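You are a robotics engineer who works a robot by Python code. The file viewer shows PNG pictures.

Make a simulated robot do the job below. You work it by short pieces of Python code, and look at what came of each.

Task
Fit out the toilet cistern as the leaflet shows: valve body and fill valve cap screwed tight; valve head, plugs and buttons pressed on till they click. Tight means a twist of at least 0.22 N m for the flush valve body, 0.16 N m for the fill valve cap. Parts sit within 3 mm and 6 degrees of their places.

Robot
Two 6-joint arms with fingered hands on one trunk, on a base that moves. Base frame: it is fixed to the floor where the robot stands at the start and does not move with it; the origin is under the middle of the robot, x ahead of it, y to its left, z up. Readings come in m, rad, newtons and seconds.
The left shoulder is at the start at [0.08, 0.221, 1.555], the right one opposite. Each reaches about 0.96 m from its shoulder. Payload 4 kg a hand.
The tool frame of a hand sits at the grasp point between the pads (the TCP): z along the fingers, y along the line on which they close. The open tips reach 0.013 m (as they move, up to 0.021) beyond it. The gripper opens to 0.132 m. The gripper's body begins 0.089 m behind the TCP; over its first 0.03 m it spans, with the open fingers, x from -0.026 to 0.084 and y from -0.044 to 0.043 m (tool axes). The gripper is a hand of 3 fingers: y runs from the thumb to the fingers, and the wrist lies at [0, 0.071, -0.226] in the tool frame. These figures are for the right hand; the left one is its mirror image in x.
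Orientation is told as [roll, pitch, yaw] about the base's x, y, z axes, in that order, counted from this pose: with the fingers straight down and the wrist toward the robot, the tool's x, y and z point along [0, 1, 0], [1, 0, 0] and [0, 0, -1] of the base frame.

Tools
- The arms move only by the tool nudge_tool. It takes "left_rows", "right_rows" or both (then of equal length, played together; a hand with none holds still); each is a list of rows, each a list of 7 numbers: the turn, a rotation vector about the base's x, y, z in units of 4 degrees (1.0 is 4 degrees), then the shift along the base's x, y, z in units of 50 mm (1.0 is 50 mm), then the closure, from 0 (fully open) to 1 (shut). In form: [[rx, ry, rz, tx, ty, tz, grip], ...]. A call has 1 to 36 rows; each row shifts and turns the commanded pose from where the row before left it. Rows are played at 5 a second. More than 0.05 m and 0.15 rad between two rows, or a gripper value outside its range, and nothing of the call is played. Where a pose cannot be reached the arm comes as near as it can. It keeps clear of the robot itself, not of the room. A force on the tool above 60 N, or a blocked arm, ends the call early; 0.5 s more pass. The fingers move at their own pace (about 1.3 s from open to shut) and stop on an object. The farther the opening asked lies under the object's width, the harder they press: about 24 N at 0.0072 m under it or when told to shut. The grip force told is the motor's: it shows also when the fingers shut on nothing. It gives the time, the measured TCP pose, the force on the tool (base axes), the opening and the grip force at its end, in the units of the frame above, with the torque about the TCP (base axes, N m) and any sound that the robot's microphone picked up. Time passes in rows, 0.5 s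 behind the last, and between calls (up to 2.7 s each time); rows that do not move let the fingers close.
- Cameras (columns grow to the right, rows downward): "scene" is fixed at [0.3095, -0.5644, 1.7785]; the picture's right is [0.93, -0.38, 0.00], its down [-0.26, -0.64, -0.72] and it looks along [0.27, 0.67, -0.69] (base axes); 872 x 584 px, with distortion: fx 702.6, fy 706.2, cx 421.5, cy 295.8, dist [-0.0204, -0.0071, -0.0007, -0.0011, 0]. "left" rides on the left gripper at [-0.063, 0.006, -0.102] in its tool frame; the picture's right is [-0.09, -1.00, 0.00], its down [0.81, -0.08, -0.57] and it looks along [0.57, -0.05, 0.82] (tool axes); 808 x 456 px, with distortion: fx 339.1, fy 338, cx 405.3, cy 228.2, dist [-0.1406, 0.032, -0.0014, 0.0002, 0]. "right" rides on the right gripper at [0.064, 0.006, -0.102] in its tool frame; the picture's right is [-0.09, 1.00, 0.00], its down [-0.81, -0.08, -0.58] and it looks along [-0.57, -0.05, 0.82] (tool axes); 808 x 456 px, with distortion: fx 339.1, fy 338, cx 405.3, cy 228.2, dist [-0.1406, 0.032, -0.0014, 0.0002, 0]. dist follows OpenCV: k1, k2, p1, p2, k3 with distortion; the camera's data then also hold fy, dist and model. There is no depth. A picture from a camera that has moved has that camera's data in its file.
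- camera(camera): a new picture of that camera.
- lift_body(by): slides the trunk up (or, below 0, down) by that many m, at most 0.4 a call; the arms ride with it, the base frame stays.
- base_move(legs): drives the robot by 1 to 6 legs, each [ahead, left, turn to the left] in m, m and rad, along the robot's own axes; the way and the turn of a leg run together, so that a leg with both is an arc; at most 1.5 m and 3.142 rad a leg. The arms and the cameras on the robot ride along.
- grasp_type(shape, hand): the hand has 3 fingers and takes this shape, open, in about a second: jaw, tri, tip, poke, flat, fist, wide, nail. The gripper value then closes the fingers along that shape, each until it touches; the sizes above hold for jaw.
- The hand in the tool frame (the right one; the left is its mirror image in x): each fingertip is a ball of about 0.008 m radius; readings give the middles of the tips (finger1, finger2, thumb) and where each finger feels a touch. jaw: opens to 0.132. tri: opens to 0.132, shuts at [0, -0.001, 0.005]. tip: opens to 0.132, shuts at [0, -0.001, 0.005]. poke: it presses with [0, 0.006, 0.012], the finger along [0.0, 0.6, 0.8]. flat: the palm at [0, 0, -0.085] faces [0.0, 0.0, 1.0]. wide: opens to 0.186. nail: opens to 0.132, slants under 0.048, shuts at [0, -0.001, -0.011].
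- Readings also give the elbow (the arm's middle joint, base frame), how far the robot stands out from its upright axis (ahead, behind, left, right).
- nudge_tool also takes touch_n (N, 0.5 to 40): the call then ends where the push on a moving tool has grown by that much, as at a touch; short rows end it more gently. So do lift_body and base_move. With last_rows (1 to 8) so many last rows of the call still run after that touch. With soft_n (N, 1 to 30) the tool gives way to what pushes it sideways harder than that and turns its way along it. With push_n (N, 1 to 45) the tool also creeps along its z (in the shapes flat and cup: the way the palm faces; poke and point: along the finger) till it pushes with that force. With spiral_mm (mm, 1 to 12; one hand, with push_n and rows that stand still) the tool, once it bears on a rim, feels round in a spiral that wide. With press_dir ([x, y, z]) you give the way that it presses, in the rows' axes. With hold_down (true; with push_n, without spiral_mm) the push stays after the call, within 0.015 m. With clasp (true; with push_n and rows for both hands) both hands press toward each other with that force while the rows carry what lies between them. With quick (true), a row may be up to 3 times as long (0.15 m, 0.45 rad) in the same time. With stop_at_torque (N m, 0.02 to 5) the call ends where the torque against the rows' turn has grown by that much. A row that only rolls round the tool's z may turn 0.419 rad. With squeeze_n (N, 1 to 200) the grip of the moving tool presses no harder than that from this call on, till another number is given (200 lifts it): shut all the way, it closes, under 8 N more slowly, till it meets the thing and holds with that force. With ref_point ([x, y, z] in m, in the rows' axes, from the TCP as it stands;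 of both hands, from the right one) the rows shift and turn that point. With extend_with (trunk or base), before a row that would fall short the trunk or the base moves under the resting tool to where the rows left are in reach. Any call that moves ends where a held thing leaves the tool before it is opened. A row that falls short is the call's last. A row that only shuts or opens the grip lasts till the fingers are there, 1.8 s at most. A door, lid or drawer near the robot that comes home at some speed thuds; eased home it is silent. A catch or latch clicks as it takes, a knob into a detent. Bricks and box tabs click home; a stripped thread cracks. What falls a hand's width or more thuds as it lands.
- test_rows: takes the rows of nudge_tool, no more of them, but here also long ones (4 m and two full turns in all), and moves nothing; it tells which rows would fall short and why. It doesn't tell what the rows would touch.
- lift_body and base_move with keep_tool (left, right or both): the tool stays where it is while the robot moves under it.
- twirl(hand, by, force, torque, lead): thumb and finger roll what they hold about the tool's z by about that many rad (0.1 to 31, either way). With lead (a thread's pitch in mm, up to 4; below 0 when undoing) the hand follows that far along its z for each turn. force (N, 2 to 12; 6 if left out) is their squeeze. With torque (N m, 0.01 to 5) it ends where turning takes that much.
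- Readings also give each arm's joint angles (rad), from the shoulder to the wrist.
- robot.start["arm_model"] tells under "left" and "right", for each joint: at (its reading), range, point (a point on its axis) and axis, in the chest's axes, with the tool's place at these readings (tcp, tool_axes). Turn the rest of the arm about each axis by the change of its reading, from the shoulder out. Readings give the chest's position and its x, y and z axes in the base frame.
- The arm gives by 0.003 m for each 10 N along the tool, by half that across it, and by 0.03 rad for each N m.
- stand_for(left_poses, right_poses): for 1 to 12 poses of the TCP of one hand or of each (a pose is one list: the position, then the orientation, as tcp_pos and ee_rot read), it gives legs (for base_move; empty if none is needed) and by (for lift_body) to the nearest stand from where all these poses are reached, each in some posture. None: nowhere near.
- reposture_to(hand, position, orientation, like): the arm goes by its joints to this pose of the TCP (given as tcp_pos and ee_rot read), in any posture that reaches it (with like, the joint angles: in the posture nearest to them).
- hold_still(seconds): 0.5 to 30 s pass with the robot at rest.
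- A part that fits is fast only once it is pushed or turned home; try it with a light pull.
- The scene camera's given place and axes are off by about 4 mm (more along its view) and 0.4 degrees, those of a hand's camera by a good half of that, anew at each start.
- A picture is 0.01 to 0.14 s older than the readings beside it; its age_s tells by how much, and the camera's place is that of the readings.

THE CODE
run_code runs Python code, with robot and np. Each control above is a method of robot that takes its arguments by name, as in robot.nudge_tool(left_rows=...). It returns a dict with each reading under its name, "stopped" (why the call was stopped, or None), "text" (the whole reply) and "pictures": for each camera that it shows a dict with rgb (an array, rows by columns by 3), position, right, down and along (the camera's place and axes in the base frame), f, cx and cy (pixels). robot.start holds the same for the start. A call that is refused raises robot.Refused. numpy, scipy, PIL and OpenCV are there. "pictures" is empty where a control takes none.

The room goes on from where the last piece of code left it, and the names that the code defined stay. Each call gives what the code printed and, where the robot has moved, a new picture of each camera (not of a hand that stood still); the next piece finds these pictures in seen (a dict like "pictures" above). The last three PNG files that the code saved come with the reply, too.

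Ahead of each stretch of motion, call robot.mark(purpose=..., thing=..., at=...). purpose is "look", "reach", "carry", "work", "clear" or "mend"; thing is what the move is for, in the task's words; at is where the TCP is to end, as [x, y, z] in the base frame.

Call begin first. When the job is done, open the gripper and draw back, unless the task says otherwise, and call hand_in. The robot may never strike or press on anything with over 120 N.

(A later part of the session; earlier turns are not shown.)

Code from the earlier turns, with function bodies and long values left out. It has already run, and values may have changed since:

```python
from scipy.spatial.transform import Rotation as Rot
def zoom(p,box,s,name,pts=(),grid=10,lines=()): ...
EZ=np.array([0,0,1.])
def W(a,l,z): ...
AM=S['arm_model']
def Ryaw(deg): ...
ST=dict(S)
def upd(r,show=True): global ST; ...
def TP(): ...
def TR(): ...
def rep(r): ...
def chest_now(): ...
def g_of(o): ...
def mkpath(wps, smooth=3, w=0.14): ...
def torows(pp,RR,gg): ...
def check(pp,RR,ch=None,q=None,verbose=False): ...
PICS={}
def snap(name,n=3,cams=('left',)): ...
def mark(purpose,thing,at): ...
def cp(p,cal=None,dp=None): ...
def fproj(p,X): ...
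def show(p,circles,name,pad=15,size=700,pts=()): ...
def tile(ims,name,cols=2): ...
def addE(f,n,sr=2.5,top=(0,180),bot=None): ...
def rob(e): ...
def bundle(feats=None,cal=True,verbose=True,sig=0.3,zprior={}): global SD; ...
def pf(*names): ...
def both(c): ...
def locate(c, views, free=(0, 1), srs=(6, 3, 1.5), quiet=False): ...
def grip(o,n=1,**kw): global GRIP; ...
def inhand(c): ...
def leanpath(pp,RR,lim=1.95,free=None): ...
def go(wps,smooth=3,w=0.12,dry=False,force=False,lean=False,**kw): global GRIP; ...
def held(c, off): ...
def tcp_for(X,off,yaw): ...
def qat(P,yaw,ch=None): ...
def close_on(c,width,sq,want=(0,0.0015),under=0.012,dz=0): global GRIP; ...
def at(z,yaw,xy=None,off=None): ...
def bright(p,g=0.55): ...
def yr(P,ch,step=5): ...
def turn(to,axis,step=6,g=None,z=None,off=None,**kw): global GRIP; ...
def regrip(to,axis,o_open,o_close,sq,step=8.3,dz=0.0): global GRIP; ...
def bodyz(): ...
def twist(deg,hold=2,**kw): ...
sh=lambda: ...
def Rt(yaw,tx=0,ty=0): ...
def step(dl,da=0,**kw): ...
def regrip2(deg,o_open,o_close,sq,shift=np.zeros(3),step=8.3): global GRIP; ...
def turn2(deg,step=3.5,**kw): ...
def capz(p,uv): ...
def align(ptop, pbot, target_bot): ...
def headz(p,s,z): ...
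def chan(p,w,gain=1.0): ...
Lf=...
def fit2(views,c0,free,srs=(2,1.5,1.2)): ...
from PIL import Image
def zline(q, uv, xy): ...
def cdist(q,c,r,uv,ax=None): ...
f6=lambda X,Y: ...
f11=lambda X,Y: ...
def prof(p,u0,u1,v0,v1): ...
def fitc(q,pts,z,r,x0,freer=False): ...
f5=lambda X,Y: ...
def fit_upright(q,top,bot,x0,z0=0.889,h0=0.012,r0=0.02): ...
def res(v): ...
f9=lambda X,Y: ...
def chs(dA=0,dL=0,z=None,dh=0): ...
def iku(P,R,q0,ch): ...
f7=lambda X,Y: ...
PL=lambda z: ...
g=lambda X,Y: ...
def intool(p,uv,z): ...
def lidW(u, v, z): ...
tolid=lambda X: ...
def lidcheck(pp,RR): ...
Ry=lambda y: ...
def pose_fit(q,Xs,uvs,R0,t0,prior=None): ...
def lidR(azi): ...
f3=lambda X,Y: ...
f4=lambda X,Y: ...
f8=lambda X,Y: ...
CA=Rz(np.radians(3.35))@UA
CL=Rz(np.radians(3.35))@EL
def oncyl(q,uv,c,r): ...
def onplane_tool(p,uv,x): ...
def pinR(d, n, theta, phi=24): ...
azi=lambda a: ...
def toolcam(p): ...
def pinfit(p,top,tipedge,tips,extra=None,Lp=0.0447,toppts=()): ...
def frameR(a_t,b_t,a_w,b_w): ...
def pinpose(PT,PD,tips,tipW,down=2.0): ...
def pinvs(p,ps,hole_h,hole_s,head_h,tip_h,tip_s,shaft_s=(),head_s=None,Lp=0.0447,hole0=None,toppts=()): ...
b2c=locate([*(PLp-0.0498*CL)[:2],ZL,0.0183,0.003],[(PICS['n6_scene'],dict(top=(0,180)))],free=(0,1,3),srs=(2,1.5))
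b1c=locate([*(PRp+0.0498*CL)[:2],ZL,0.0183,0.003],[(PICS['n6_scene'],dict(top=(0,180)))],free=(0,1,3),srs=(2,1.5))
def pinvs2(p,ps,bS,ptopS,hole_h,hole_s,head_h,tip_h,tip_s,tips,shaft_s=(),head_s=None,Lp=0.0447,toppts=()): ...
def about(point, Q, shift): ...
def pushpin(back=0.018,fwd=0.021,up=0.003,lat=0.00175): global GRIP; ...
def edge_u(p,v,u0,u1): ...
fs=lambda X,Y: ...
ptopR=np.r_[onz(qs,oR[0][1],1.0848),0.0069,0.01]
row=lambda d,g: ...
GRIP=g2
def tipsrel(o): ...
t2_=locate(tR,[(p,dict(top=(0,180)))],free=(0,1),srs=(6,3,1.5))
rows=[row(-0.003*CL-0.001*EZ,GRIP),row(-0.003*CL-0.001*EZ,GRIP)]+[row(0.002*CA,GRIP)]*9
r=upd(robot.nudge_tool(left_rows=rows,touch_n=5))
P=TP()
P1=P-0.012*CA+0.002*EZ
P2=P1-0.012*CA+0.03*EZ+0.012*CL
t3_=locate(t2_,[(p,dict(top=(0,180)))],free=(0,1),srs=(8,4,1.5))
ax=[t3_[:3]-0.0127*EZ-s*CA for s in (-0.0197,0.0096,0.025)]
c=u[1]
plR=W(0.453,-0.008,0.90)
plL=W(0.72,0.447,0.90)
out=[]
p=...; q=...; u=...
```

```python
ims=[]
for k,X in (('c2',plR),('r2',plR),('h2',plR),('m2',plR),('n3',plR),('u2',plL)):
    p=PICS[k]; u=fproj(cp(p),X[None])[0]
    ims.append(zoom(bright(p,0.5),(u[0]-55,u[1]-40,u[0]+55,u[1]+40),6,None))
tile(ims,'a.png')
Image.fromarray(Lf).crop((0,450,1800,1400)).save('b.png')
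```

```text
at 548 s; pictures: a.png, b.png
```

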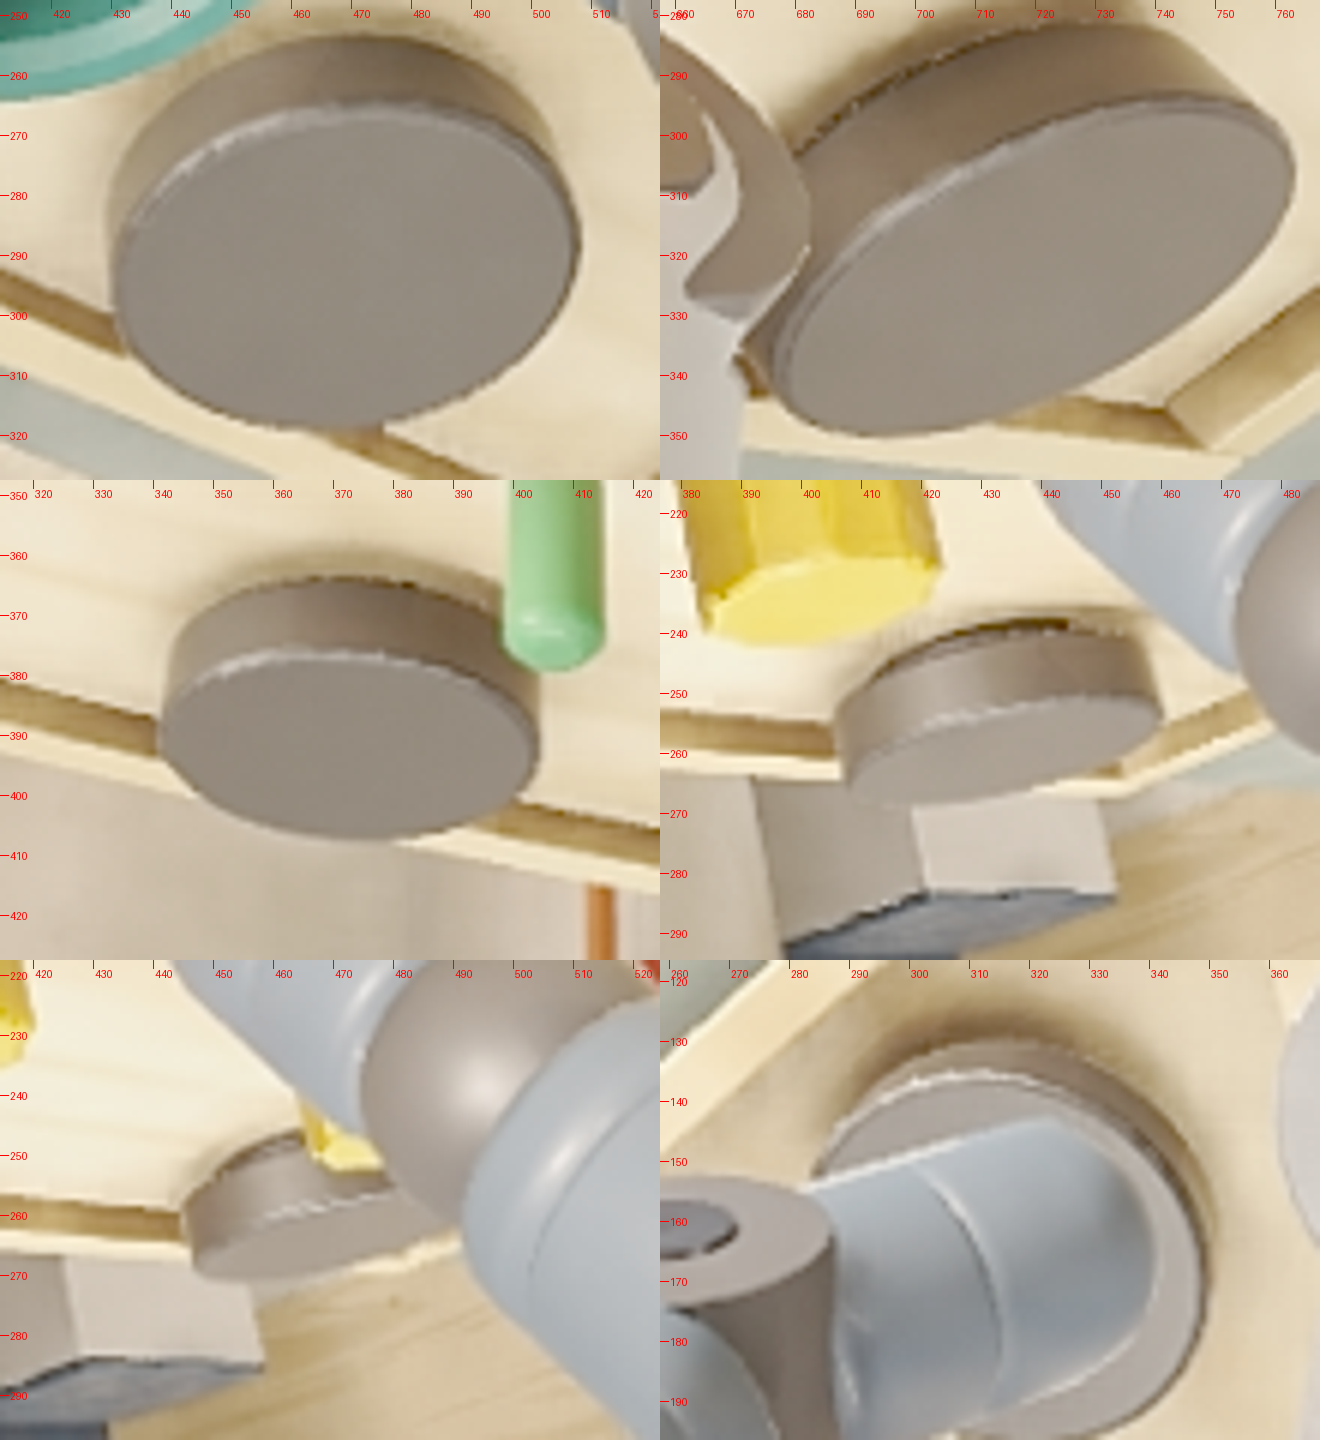

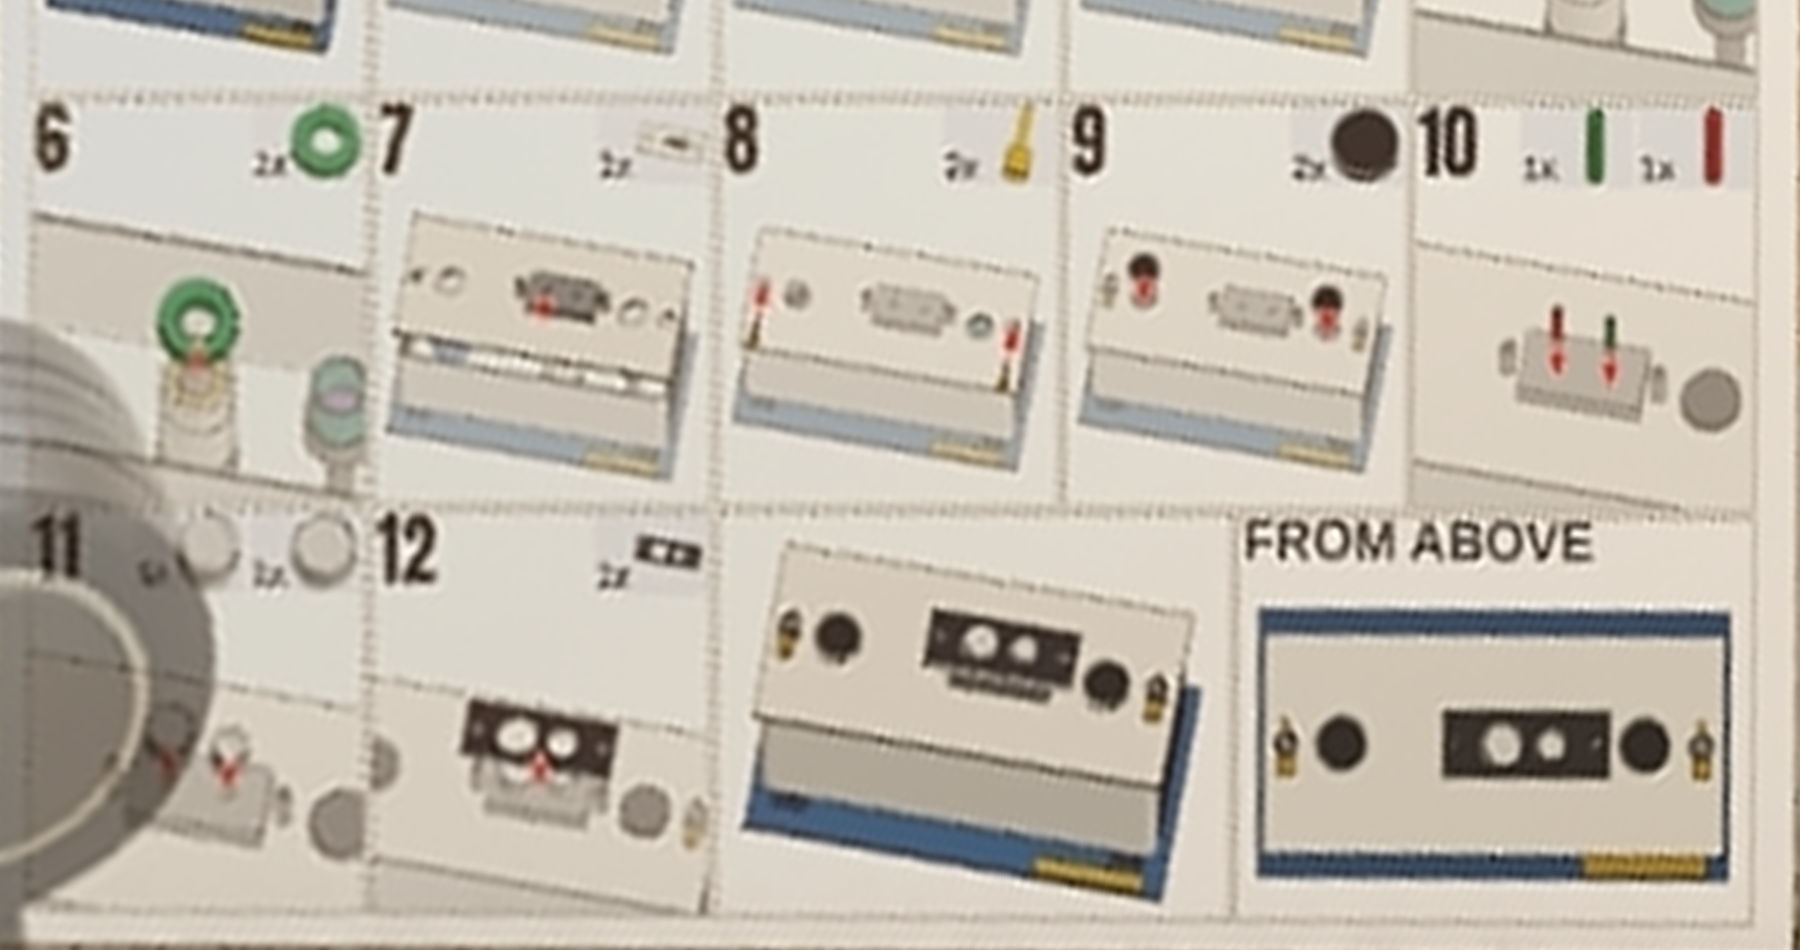

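```python
PLG=np.r_[plR,0.0235,0.010]
for k in ('c2','c1','h2','r1'):
    pass
PLG=locate(PLG,[(PICS[k],dict(top=(0,180))) for k in ('c1','c2','h2','b2','m4')],free=(0,1,2,3),srs=(4,2,1.2))
tile([show(bright(PICS[k],0.6),both(PLG),None,size=450) for k in ('c1','c2','h2','m2')],'a.png')
YP=70
hov=np.r_[PLG[:2],0.952]
wps=[(W(0.515,-0.45,1.13),None,None,0.035),(W(0.47,-0.13,1.11),Rt(YP,-12,0),g_of(0.05),0.04),(W(0.453,-0.02,1.03),YP,g_of(0.068),0.035),(hov,YP,g_of(0.068),0.025)]
pp,RR,gg=go(wps,dry=True,lean=True)
for y in (0,10,20,30):
    for z in (1.078,1.10,1.13):
        q,ok=iku(np.r_[b1c[:2],z],Ryaw(y),np.array([-0.5,0.5,0,1.2,0,-1.5,0.5]),chest_now()); print(y,z,ok,q.round(2))
print(AM['left']['range_true'])
```

```text
loc [ 0.4562 -0.0064  0.9049] d 48.1 h 10.0 n 160 med 0.47
lean [0, 0, 0, 0, 0, 0, 0, 0, 0, 0, 0, 2, 4, 8, 9, 11, 14, 16, 14, 11, 8, 0]
rows 21 bad [21] qmin [-0.48 -0.49  0.    1.37 -0.36 -2.01  1.  ] qmax [ 1.09  0.43  0.    2.42  0.68 -1.08  2.24] elbow zmin 1.180
max turn 0.140
0 1.078 True [-0.05  0.98  0.    0.47  0.53 -1.92  0.89]
0 1.1 True [-0.05  0.95  0.    0.6   0.55 -2.    0.95]
0 1.13 True [-0.05  0.94  0.    0.71  0.58 -2.09  1.01]
10 1.078 True [-0.03  0.91  0.    0.62  0.6  -1.9   1.08]
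10 1.1 True [-0.03  0.89  0.    0.72  0.62 -1.96  1.13]
10 1.13 True [-0.03  0.89  0.    0.81  0.65 -2.03  1.19]
20 1.078 True [-0.03  0.84  0.    0.74  0.66 -1.84  1.26]
20 1.1 True [-0.03  0.84  0.    0.82  0.67 -1.9   1.3 ]
20 1.13 True [-0.03  0.84  0.    0.9   0.69 -1.97  1.36]
30 1.078 True [-0.02  0.79  0.    0.85  0.69 -1.78  1.42]
30 1.1 True [-0.02  0.79  0.    0.91  0.7  -1.83  1.46]
30 1.13 True [-0.02  0.79  0.    0.99  0.72 -1.89  1.52]
[[-1.8675, 1.8675], [-1.15192, 2.16421], [0.0, 0.0], [0.03491, 2.56563], [-2.86234, 2.86234], [-2.00713, 2.00713], [-3.00197, 3.00197]]
at 548 s; pictures: a.png
```

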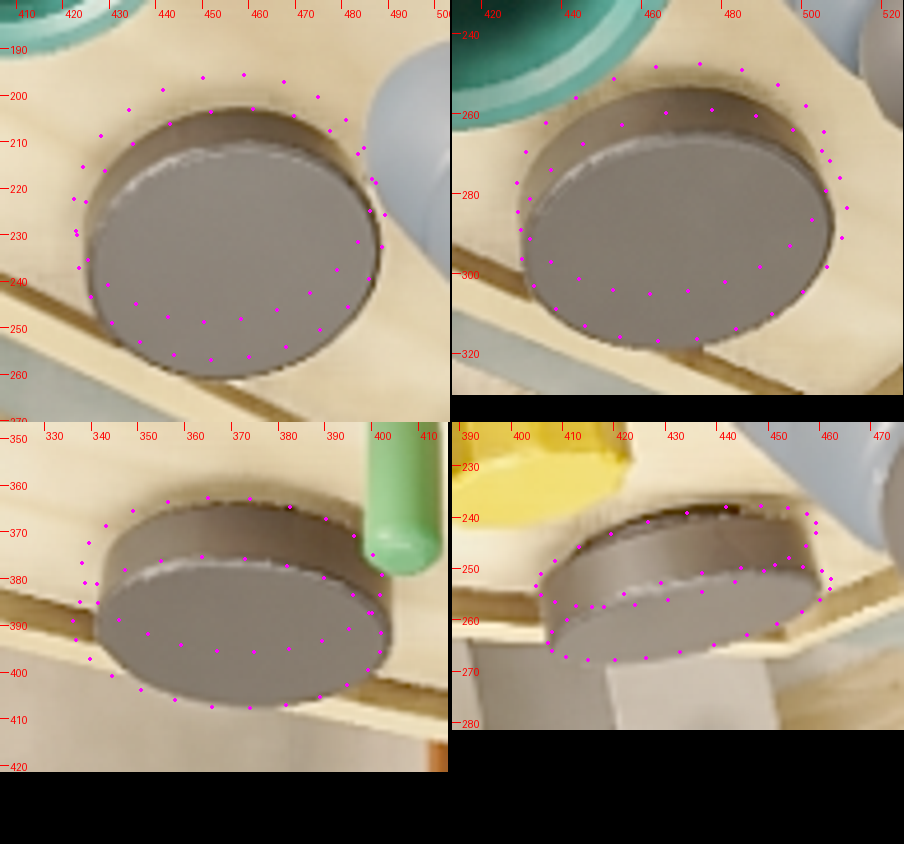

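```python
PLG=np.r_[W(0.453,-0.008,0.9022),0.0235,0.010]
for k in ('c1','c2','h2','b2','m4','n1'):
    print(k,end=' '); c=locate(PLG,[(PICS[k],dict(top=(0,180)))],free=(0,1,3),srs=(3,2,1.2))
for y in (60,70,80,90,100,110,120):
    o=[]
    for z in (0.904,0.93,0.95,0.98):
        q,ok=iku(np.r_[PLG[:2],z],Ryaw(y),np.array([0.9,-0.3,0,2.0,0.3,-1.9,1.0]),chest_now()); o.append((z,round(q[5],2),round(q[3],2)))
    print(y,o)
```

```text
c1 loc [ 0.4546 -0.0079  0.9022] d 49.0 h 10.0 n 38 med 0.47
c2 loc [ 0.4517 -0.0097  0.9022] d 47.8 h 10.0 n 54 med 0.26
h2 loc [ 0.4523 -0.0105  0.9022] d 47.7 h 10.0 n 53 med 0.19
b2 loc [ 0.4541 -0.0082  0.9022] d 45.1 h 10.0 n 27 med 0.38
m4 loc [ 0.4511 -0.0115  0.9022] d 47.8 h 10.0 n 57 med 0.26
n1 loc [ 0.4532 -0.0069  0.9022] d 53.1 h 10.0 n 48 med 0.40
60 [(0.904, np.float64(-1.99), np.float64(1.8)), (0.93, np.float64(-2.05), np.float64(1.88)), (0.95, np.float64(-2.1), np.float64(1.94)), (0.98, np.float64(-2.17), np.float64(2.03))]
70 [(0.904, np.float64(-1.9), np.float64(1.82)), (0.93, np.float64(-1.97), np.float64(1.9)), (0.95, np.float64(-2.01), np.float64(1.96)), (0.98, np.float64(-2.08), np.float64(2.05))]
80 [(0.904, np.float64(-1.81), np.float64(1.84)), (0.93, np.float64(-1.87), np.float64(1.92)), (0.95, np.float64(-1.92), np.float64(1.98)), (0.98, np.float64(-1.99), np.float64(2.07))]
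90 [(0.904, np.float64(-1.71), np.float64(1.86)), (0.93, np.float64(-1.77), np.float64(1.94)), (0.95, np.float64(-1.82), np.float64(2.0)), (0.98, np.float64(-1.88), np.float64(2.09))]
100 [(0.904, np.float64(-1.6), np.float64(1.88)), (0.93, np.float64(-1.66), np.float64(1.96)), (0.95, np.float64(-1.7), np.float64(2.03)), (0.98, np.float64(-1.77), np.float64(2.11))]
110 [(0.904, np.float64(-1.49), np.float64(1.9)), (0.93, np.float64(-1.54), np.float64(1.99)), (0.95, np.float64(-1.59), np.float64(2.05)), (0.98, np.float64(-1.65), np.float64(2.14))]
120 [(0.904, np.float64(-1.36), np.float64(1.92)), (0.93, np.float64(-1.42), np.float64(2.01)), (0.95, np.float64(-1.46), np.float64(2.07)), (0.98, np.float64(-1.53), np.float64(2.16))]
at 548 s; pictures: none, as the robot has not moved
```

```python
PLG=np.r_[W(0.4525,-0.0095,0.9022),0.0238,0.010]
YP=80
hov=np.r_[PLG[:2],0.945]
wps=[(W(0.515,-0.45,1.13),None,None,0.035),(W(0.47,-0.13,1.11),Rt(YP,-12,0),g_of(0.05),0.04),(W(0.453,-0.02,1.03),YP,g_of(0.068),0.035),(hov,YP,g_of(0.068),0.025)]
mark('reach','plug',hov)
go(wps,lean=True)
snap('g1',3,cams=('left','scene'))
p=PICS['g1']
c=locate(PLG,[(p,dict(top=(0,180)))],free=(0,1,3),srs=(8,4,2,1.2))
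print(inhand(c),ST['left_fingertips'])
s=PICS['g1_scene']
tile([show(bright(p,0.6),both(c),None,size=700),zoom(s,(680,465,730,520),12,None)],'a.png')
```

```text
lean [0, 0, 0, 0, 0, 0, 0, 0, 0, 0, 0, 0, 1, 4, 4, 4, 6, 8, 5, 2, 0, 0]
rows 21 bad [] qmin [-0.48 -0.43  0.    1.37 -0.36 -1.95  1.24] qmax [ 1.07  0.43  0.    2.39  0.71 -1.08  2.24] elbow zmin 1.180
t 553.2 stop None | AL [ 0.4545 -0.0084  0.9473] rp -0.1 0.3 yaw 80.1 F [0.5, -0.8, 0.2] M [0.03, 0.01, 0.01] open 0.068 gf 0.1 q [ 1.07 -0.35  0.    1.98  0.66 -1.91  1.24] chz 1.5571
   > left joints allow a turn about the tool's z of: [0.175, -0.873]
loc [ 0.4512 -0.0095  0.9022] d 47.6 h 10.0 n 55 med 0.19
[ 0.0031 -0.0014  0.0451] [[-0.0121, 0.0416, 0.0058], [0.0115, 0.0425, 0.0062], [0.0, -0.0429, 0.0041]]
at 553 s; pictures: scene, left, a.png
```

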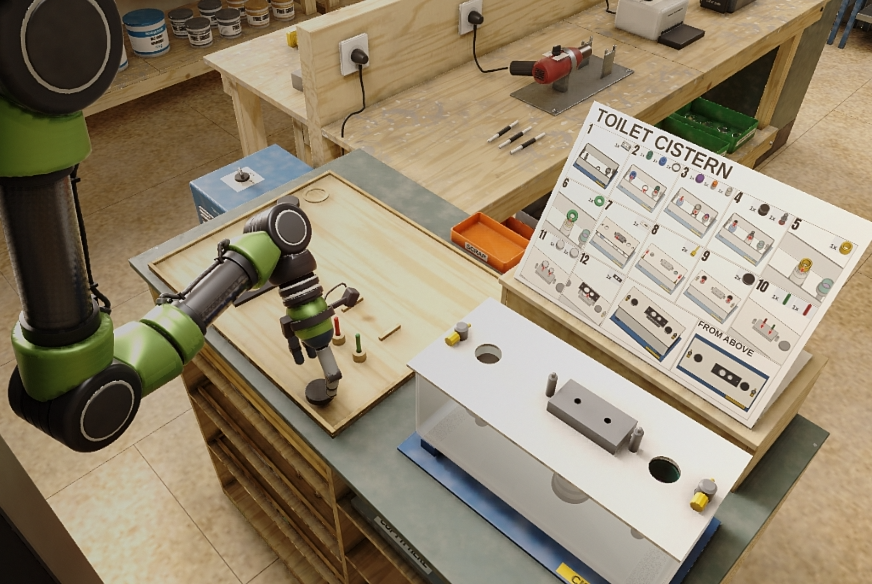

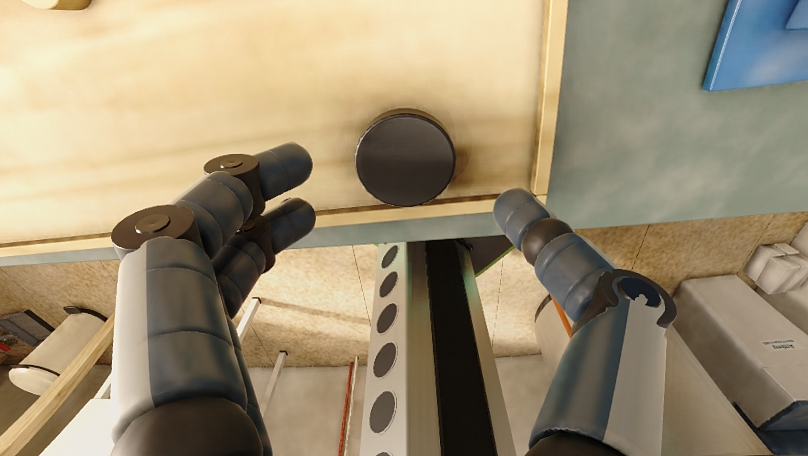

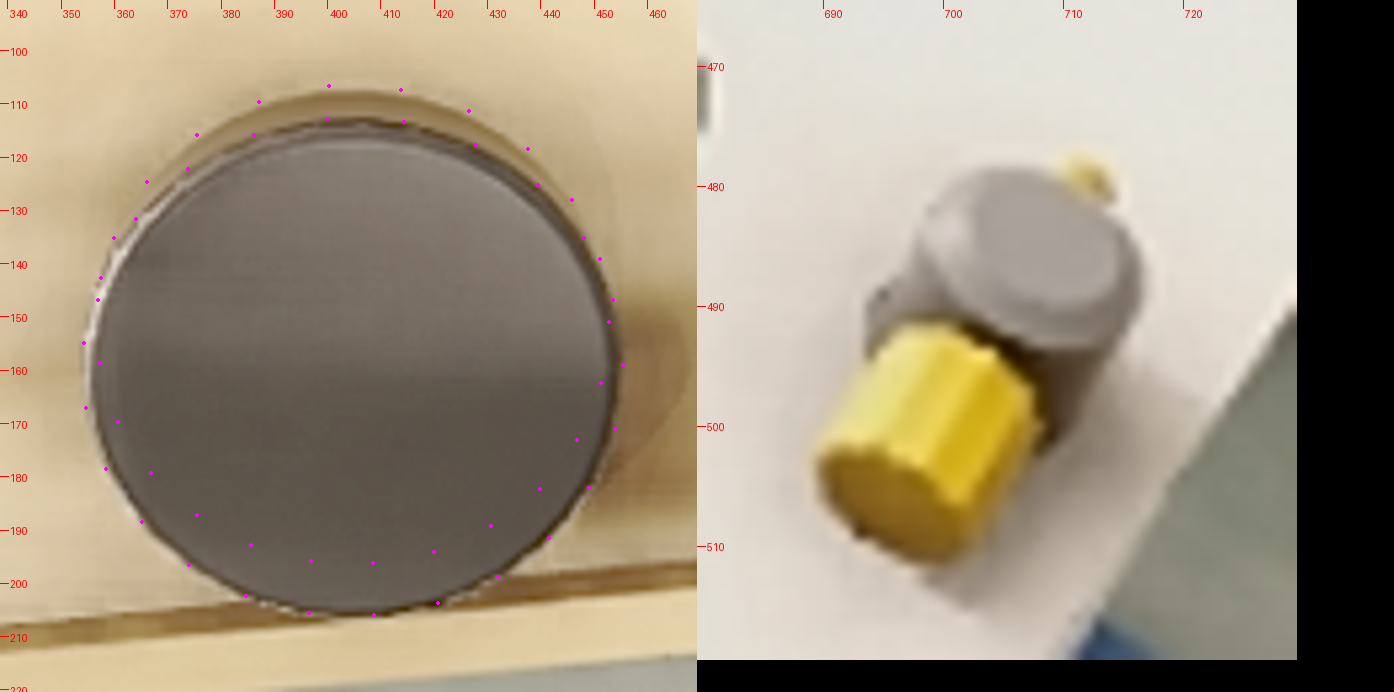

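```python
s=PICS['g1_scene']; q=cp(s)
tS=locate(np.r_[ptopR[:3],0.0069,0.01],[(s,dict(top=(0,180)))],free=(0,1),srs=(2,1.2))
ax=np.array([tS[:3]-0.0127*EZ-k*CA for k in (-0.0197,0,0.025)]); print(fproj(q,ax))
# sensitivities
for d,nm in ((CA,'A'),(CL,'L'),(EZ,'z')): print(nm,(fproj(q,ax[2:]+0.001*d)-fproj(q,ax[2:])).round(2))
PLG=c.copy()
tgt=tcp_for(np.r_[PLG[:2],0.9045],np.array([0,0.001,0]),YP)
mark('reach','plug',tgt)
go([(tgt+[0,0,0.015],YP,None,0.015),(tgt,YP,g_of(0.062),0.008)],smooth=2)
snap('g2',3)
p=PICS['g2']
c=locate(PLG,[(p,dict(top=(0,180)))],free=(0,1,3),srs=(6,3,1.2)); print(inhand(c))
c2=locate(PLG,[(p,dict(top=(0,180))),(PICS['g1'],dict(top=(0,180)))],free=(0,1,2,3),srs=(6,3,1.2)); print(inhand(c2))
show(bright(p,0.6),both(c),'a.png',pad=60,size=800)
```

```text
loc [ 0.6083 -0.5534  1.0848] d 13.8 h 10.0 n 54 med 0.26
[[713.243  479.1243]
 [705.3513 490.2496]
 [695.0244 504.7899]]
A [[ 0.42 -0.59]]
L [[-0.81 -0.54]]
z [[ 0.24 -0.47]]
rows 5 bad [] qmin [ 1.06 -0.35  0.    1.84  0.63 -1.9   1.17] qmax [ 1.07 -0.34  0.    1.97  0.66 -1.8   1.24] elbow zmin 1.191
t 554.6 stop None | AL [ 0.451 -0.012  0.905] rp 0.3 -0.2 yaw 80.1 F [1.0, -0.4, 0.3] M [-0.01, -0.04, -0.06] open 0.0613 gf 0.1 q [ 1.06 -0.35  0.    1.85  0.63 -1.8   1.18] chz 1.5571
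   > left joints allow a turn about the tool's z of: [0.349, -0.873]
loc [ 0.452  -0.0091  0.9022] d 47.5 h 10.0 n 58 med 0.19
[-0.0005  0.003   0.0028]
loc [ 0.4499 -0.0093  0.8993] d 48.6 h 10.0 n 107 med 0.22
[0.0015 0.0024 0.0058]
at 555 s; pictures: scene, left, a.png
```

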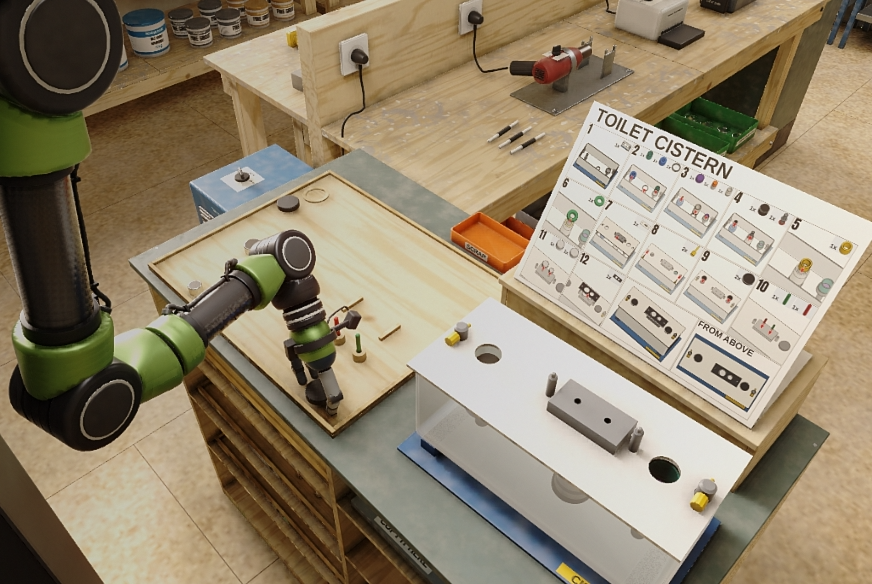

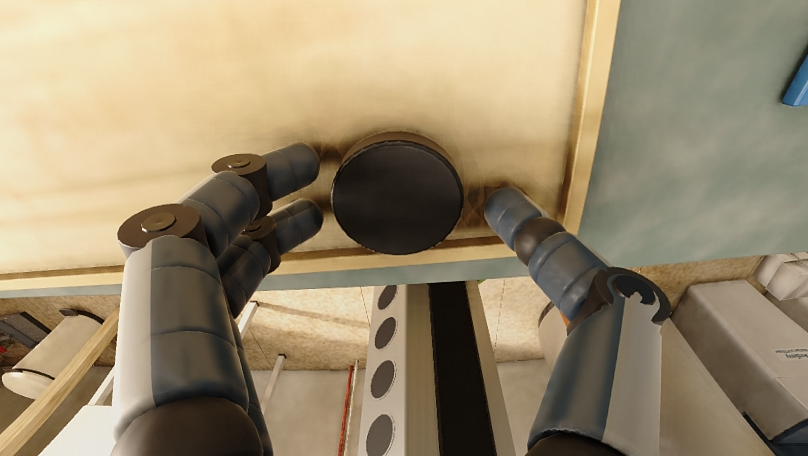

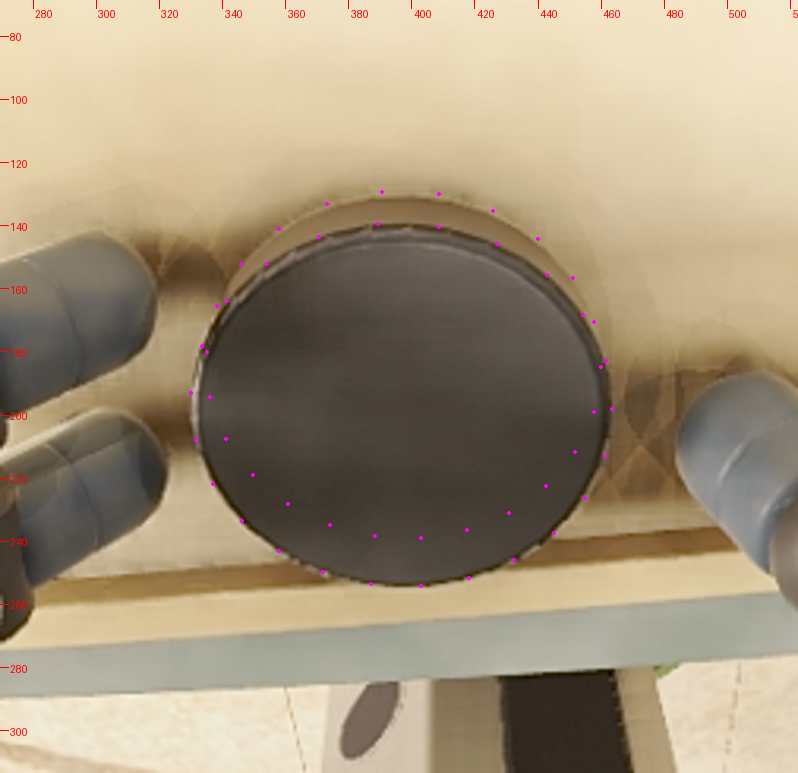

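```python
r=close_on(c,0.046,12,want=(0,0.0012),under=0.012,dz=-0.0008)
print(ST['left_fingertips'],r.get('left_touch'))
snap('g3',3)
p=PICS['g3']
c3=locate(c,[(p,dict(top=(0,180)))],free=(0,1),srs=(6,3,1.2)); print(inhand(c3))
show(bright(p,0.6),both(c3),'a.png',pad=60,size=800)
```

```text
t 555.6 stop None | AL [ 0.4509 -0.0104  0.9031] rp 0.3 -0.2 yaw 80.1 F [-0.8, 0.6, 2.0] M [0.09, -0.03, 0.03] open 0.0425 gf 11.9 q [ 1.07 -0.34  0.    1.84  0.63 -1.8   1.17] chz 1.5571
   > left_touch: [[-0.0088, 0.0261, 0.0083], [0.009, 0.023, 0.0051], [0.0006, -0.022, 0.0029]]
   > left joints allow a turn about the tool's z of: [0.349, -0.873]
[[-0.0123, 0.0303, 0.0049], [0.0124, 0.029, 0.0046], [0.0002, -0.0278, 0.0029]] [[-0.0088, 0.0261, 0.0083], [0.009, 0.023, 0.0051], [0.0006, -0.022, 0.0029]]
loc [ 0.452  -0.0088  0.9022] d 47.5 h 10.0 n 54 med 0.34
[-0.0008  0.0018  0.0009]
at 556 s; pictures: scene, left, a.png
```

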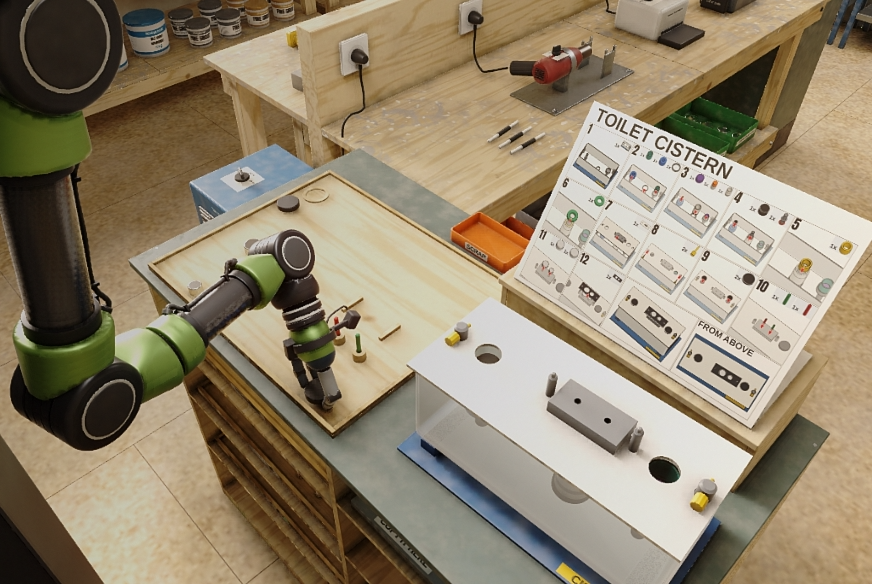

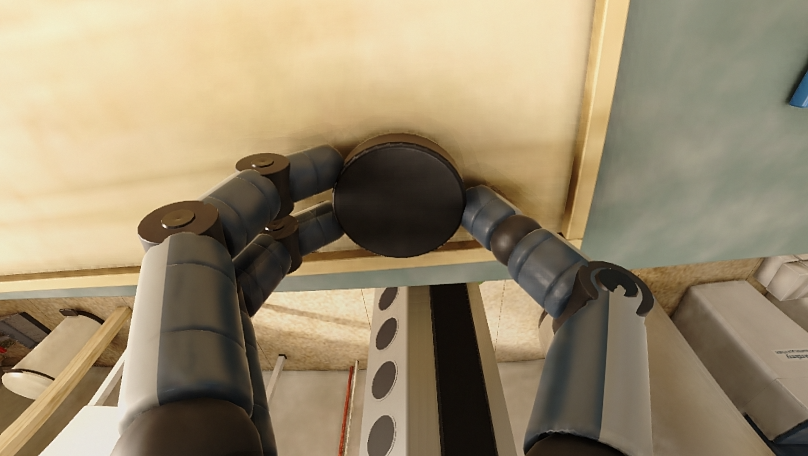

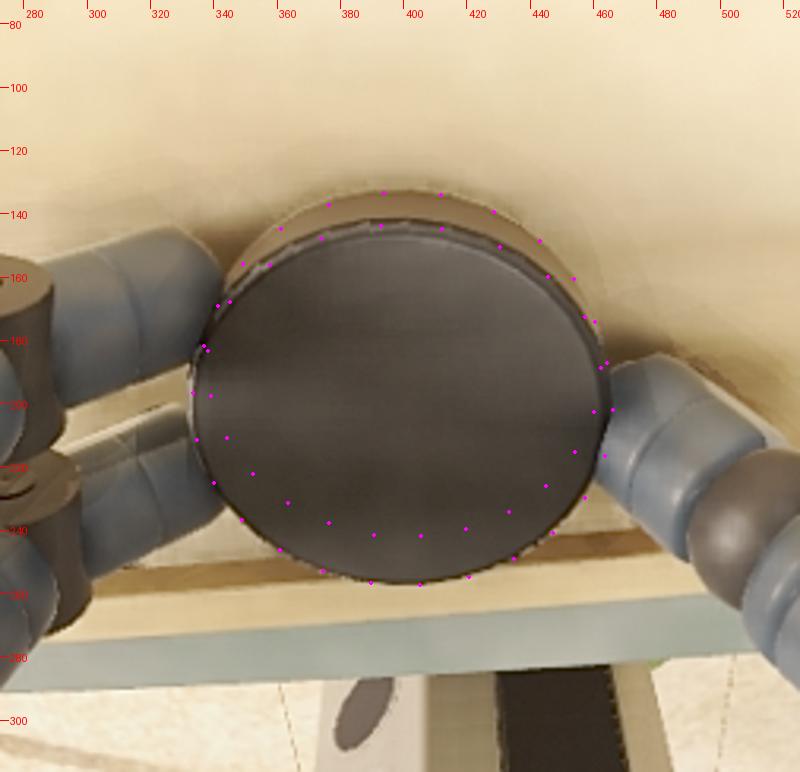

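```python
OFP=inhand(c3); PLG=c3.copy()
s=PICS['g1_scene']
b1S=locate(b1c,[(s,dict(top=(0,180)))],free=(0,1),srs=(3,2,1.2)); b2S=locate(b2c,[(s,dict(top=(0,180)))],free=(0,1),srs=(3,2,1.2))
YQ=22
hov=tcp_for(np.r_[b1S[:2],1.108],OFP,YQ)
P=TP()
wps=[(P+[0,0,0.03],None,None,0.015),(W(0.455,-0.04,1.07),78,None,0.035),(W(0.48,-0.16,1.125),68,None,0.04),(W(0.54,-0.44,1.125),30,None,0.04),(hov+[0,0,0.006]-0.03*CA,YQ,None,0.025),(hov,YQ,None,0.015)]
pp,RR,gg=go(wps,dry=True,lean=True)
mark('carry','plug',hov)
go(wps,lean=True)
snap('g4',3,cams=('left','scene'))
```

```text
loc [ 0.6048 -0.5033  1.0635] d 36.7 h 3.0 n 58 med 0.11
loc [ 0.5897 -0.2344  1.0635] d 36.8 h 3.0 n 60 med 0.06
lean [0, 0, 0, 0, 2, 5, 8, 12, 12, 12, 12, 10, 10, 10, 10, 12, 12, 12, 10, 8, 6, 3, 1, 0, 0]
rows 24 bad [] qmin [-0.05 -0.46  0.    0.87  0.63 -1.95  1.18] qmax [ 1.06  0.82  0.    2.42  0.81 -1.8   1.81] elbow zmin 1.181
max turn 0.094
lean [0, 0, 0, 0, 2, 5, 8, 12, 12, 12, 12, 10, 10, 10, 10, 12, 12, 12, 10, 8, 6, 3, 1, 0, 0]
rows 24 bad [] qmin [-0.05 -0.46  0.    0.87  0.63 -1.95  1.18] qmax [ 1.06  0.82  0.    2.42  0.81 -1.8   1.81] elbow zmin 1.181
t 557.9 stop None | AL [ 0.4573 -0.0559  1.0684] rp -12.4 -0.2 yaw 77.0 F [-0.9, -0.4, 0.8] M [0.0, 0.0, 0.01] open 0.0414 gf 11.6 q [ 0.95 -0.45  0.    2.39  0.78 -1.93  1.39] chz 1.5571
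   > left_touch: [[-0.0091, 0.0238, 0.0047], [0.0087, 0.023, 0.004], [0.0002, -0.0219, 0.0044]]
   > left hand out of reach, approached as far as the arm can: row 8 (row 8: the arm would meet the robot's body; short by 0.021 m and 0.035 rad)
   > left joints allow a turn about the tool's z of: [0.0, 0.0]
at 558 s; pictures: scene, left
```

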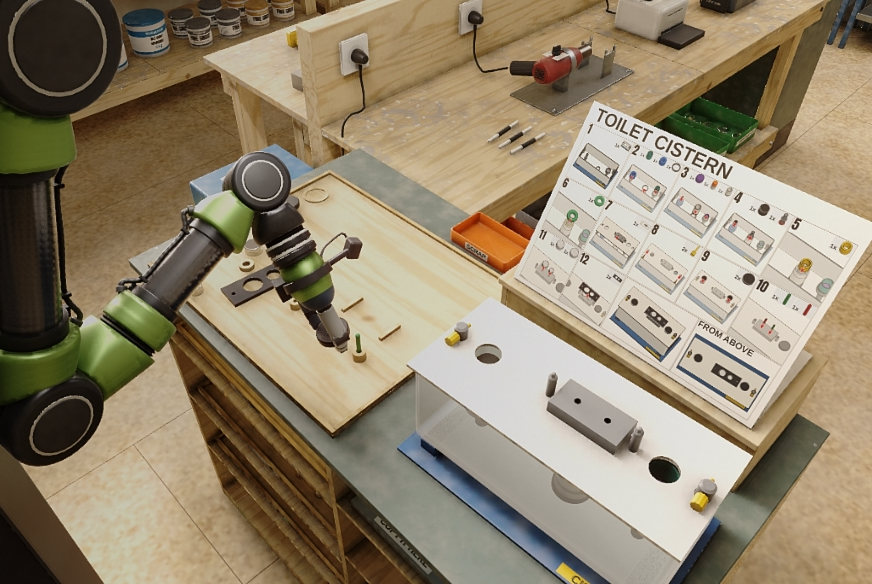

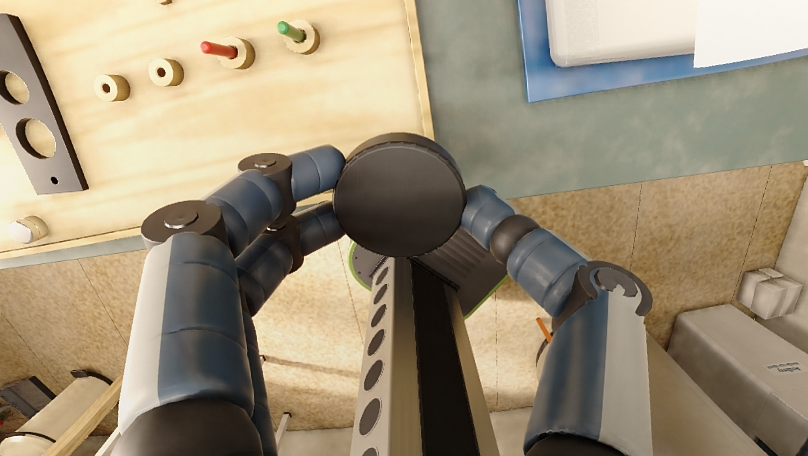

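```python
def tst(wps,smooth=3,w=0.12,lean=True):
    pp,RR,gg=mkpath(wps,smooth,w)
    if lean: RR=leanpath(pp,RR)
    rows=torows(pp,RR,gg); check(pp,RR)
    t=robot.test_rows(left_rows=rows[:36])['text']; print(t[:600]); return t
wps=[(W(0.505,-0.075,1.12),Rt(76,-8,0),None,0.03),(W(0.535,-0.18,1.13),66,None,0.04),(W(0.545,-0.44,1.125),30,None,0.04),(hov+[0,0,0.006]-0.03*CA,YQ,None,0.025),(hov,YQ,None,0.015)]
t=tst(wps)
```

```text
lean [0, 4, 7, 10, 14, 14, 14, 14, 12, 12, 12, 12, 12, 12, 9, 6, 3, 1, 0, 0]
rows 19 bad [] qmin [-0.05 -0.45  0.    0.87  0.66 -1.95  1.36] qmax [ 0.94  0.82  0.    2.43  0.81 -1.9   1.75] elbow zmin 1.181
left hand would fall short: row 1 (row 1: the arm would meet the robot's body; short by 0.01 m and 0.035 rad; another posture of the arm reaches the last pose; with extend_with the robot looks for a place from which the rows are in reach)
left fingertips at the last pose, as now bent (base frame): [[0.777, -0.234, 1.103], [0.76, -0.217, 1.104], [0.727, -0.265, 1.105]]
at 558 s; pictures: scene
```

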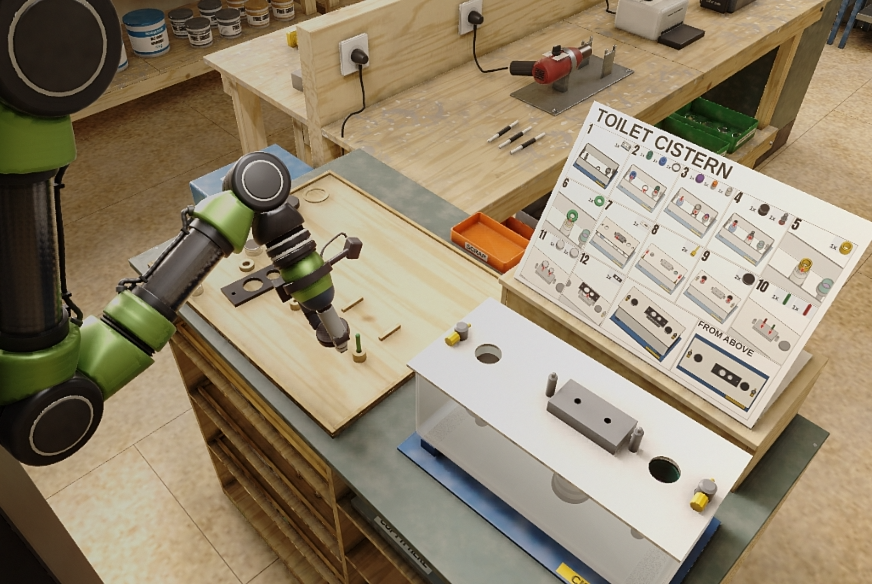

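```python
Rc=TR()
wps=[(W(0.50,-0.06,1.085),Rc,None,0.03),(W(0.535,-0.10,1.125),Rc,None,0.035),(W(0.545,-0.20,1.13),Rt(66,-8,0),None,0.04),(W(0.545,-0.44,1.125),30,None,0.04),(hov+[0,0,0.006]-0.03*CA,YQ,None,0.025),(hov,YQ,None,0.015)]
print(Rot.from_matrix(Ryaw(77).T@Rc).as_rotvec(degrees=True))
t=tst(wps)
```

```text
[ -0.2289 -12.4332   0.0189]
lean [0, 0, 0, 2, 3, 5, 8, 12, 12, 12, 12, 12, 12, 12, 9, 6, 3, 1, 0, 0]
rows 19 bad [] qmin [-0.05 -0.45  0.    0.87  0.63 -1.95  1.36] qmax [ 0.94  0.82  0.    2.38  0.79 -1.9   1.82] elbow zmin 1.181
every row is in reach
left fingertips at the last pose, as now bent (base frame): [[0.777, -0.234, 1.103], [0.759, -0.217, 1.103], [0.727, -0.264, 1.105]]
at 558 s; pictures: scene
```

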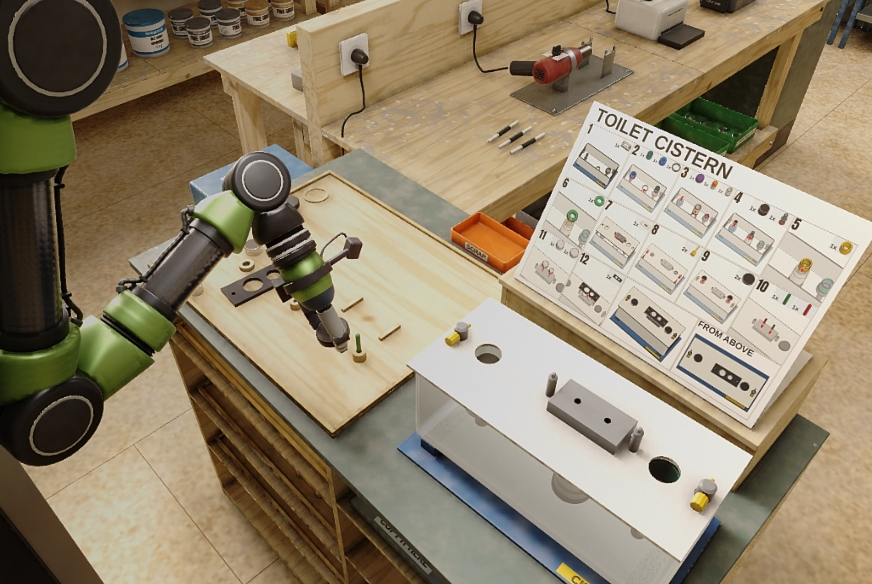

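```python
mark('carry','plug',hov)
go(wps,lean=True)
snap('g5',3,cams=('left','scene'))
p=PICS['g5']
ch=locate(held(PLG,OFP),[(p,dict(top=(0,180)))],free=(0,1),srs=(6,3,1.2)); print(inhand(ch),OFP)
tile([show(bright(p,0.8),[ch,b1S,np.r_[tS[:3],0.0069]],None,pad=30,size=800),show(PICS['g5_scene'],[ch,b1S],None,pad=30,size=700)],'a.png')
```

```text
lean [0, 0, 0, 2, 3, 5, 8, 12, 12, 12, 12, 12, 12, 12, 9, 6, 3, 1, 0, 0]
rows 19 bad [] qmin [-0.05 -0.45  0.    0.87  0.63 -1.95  1.36] qmax [ 0.94  0.82  0.    2.38  0.79 -1.9   1.82] elbow zmin 1.181
t 562.5 stop None | AL [ 0.6052 -0.5031  1.1072] rp 0.1 -0.1 yaw 22.0 F [0.2, 0.0, 0.4] M [-0.02, 0.0, 0.01] open 0.0413 gf 12.2 q [-0.03  0.81  0.    0.9   0.69 -1.92  1.37] chz 1.5565
   > left_touch: [[-0.009, 0.0244, 0.0047], [0.0101, 0.0229, 0.0054], [0.0005, -0.0218, 0.0042]]
   > left joints allow a turn about the tool's z of: [0.175, -1.571]
loc [ 0.6067 -0.5031  1.1063] d 47.5 h 10.0 n 49 med 0.26
[-0.0006  0.0014  0.0009] [-0.0008  0.0018  0.0009]
at 563 s; pictures: scene, left, a.png
```

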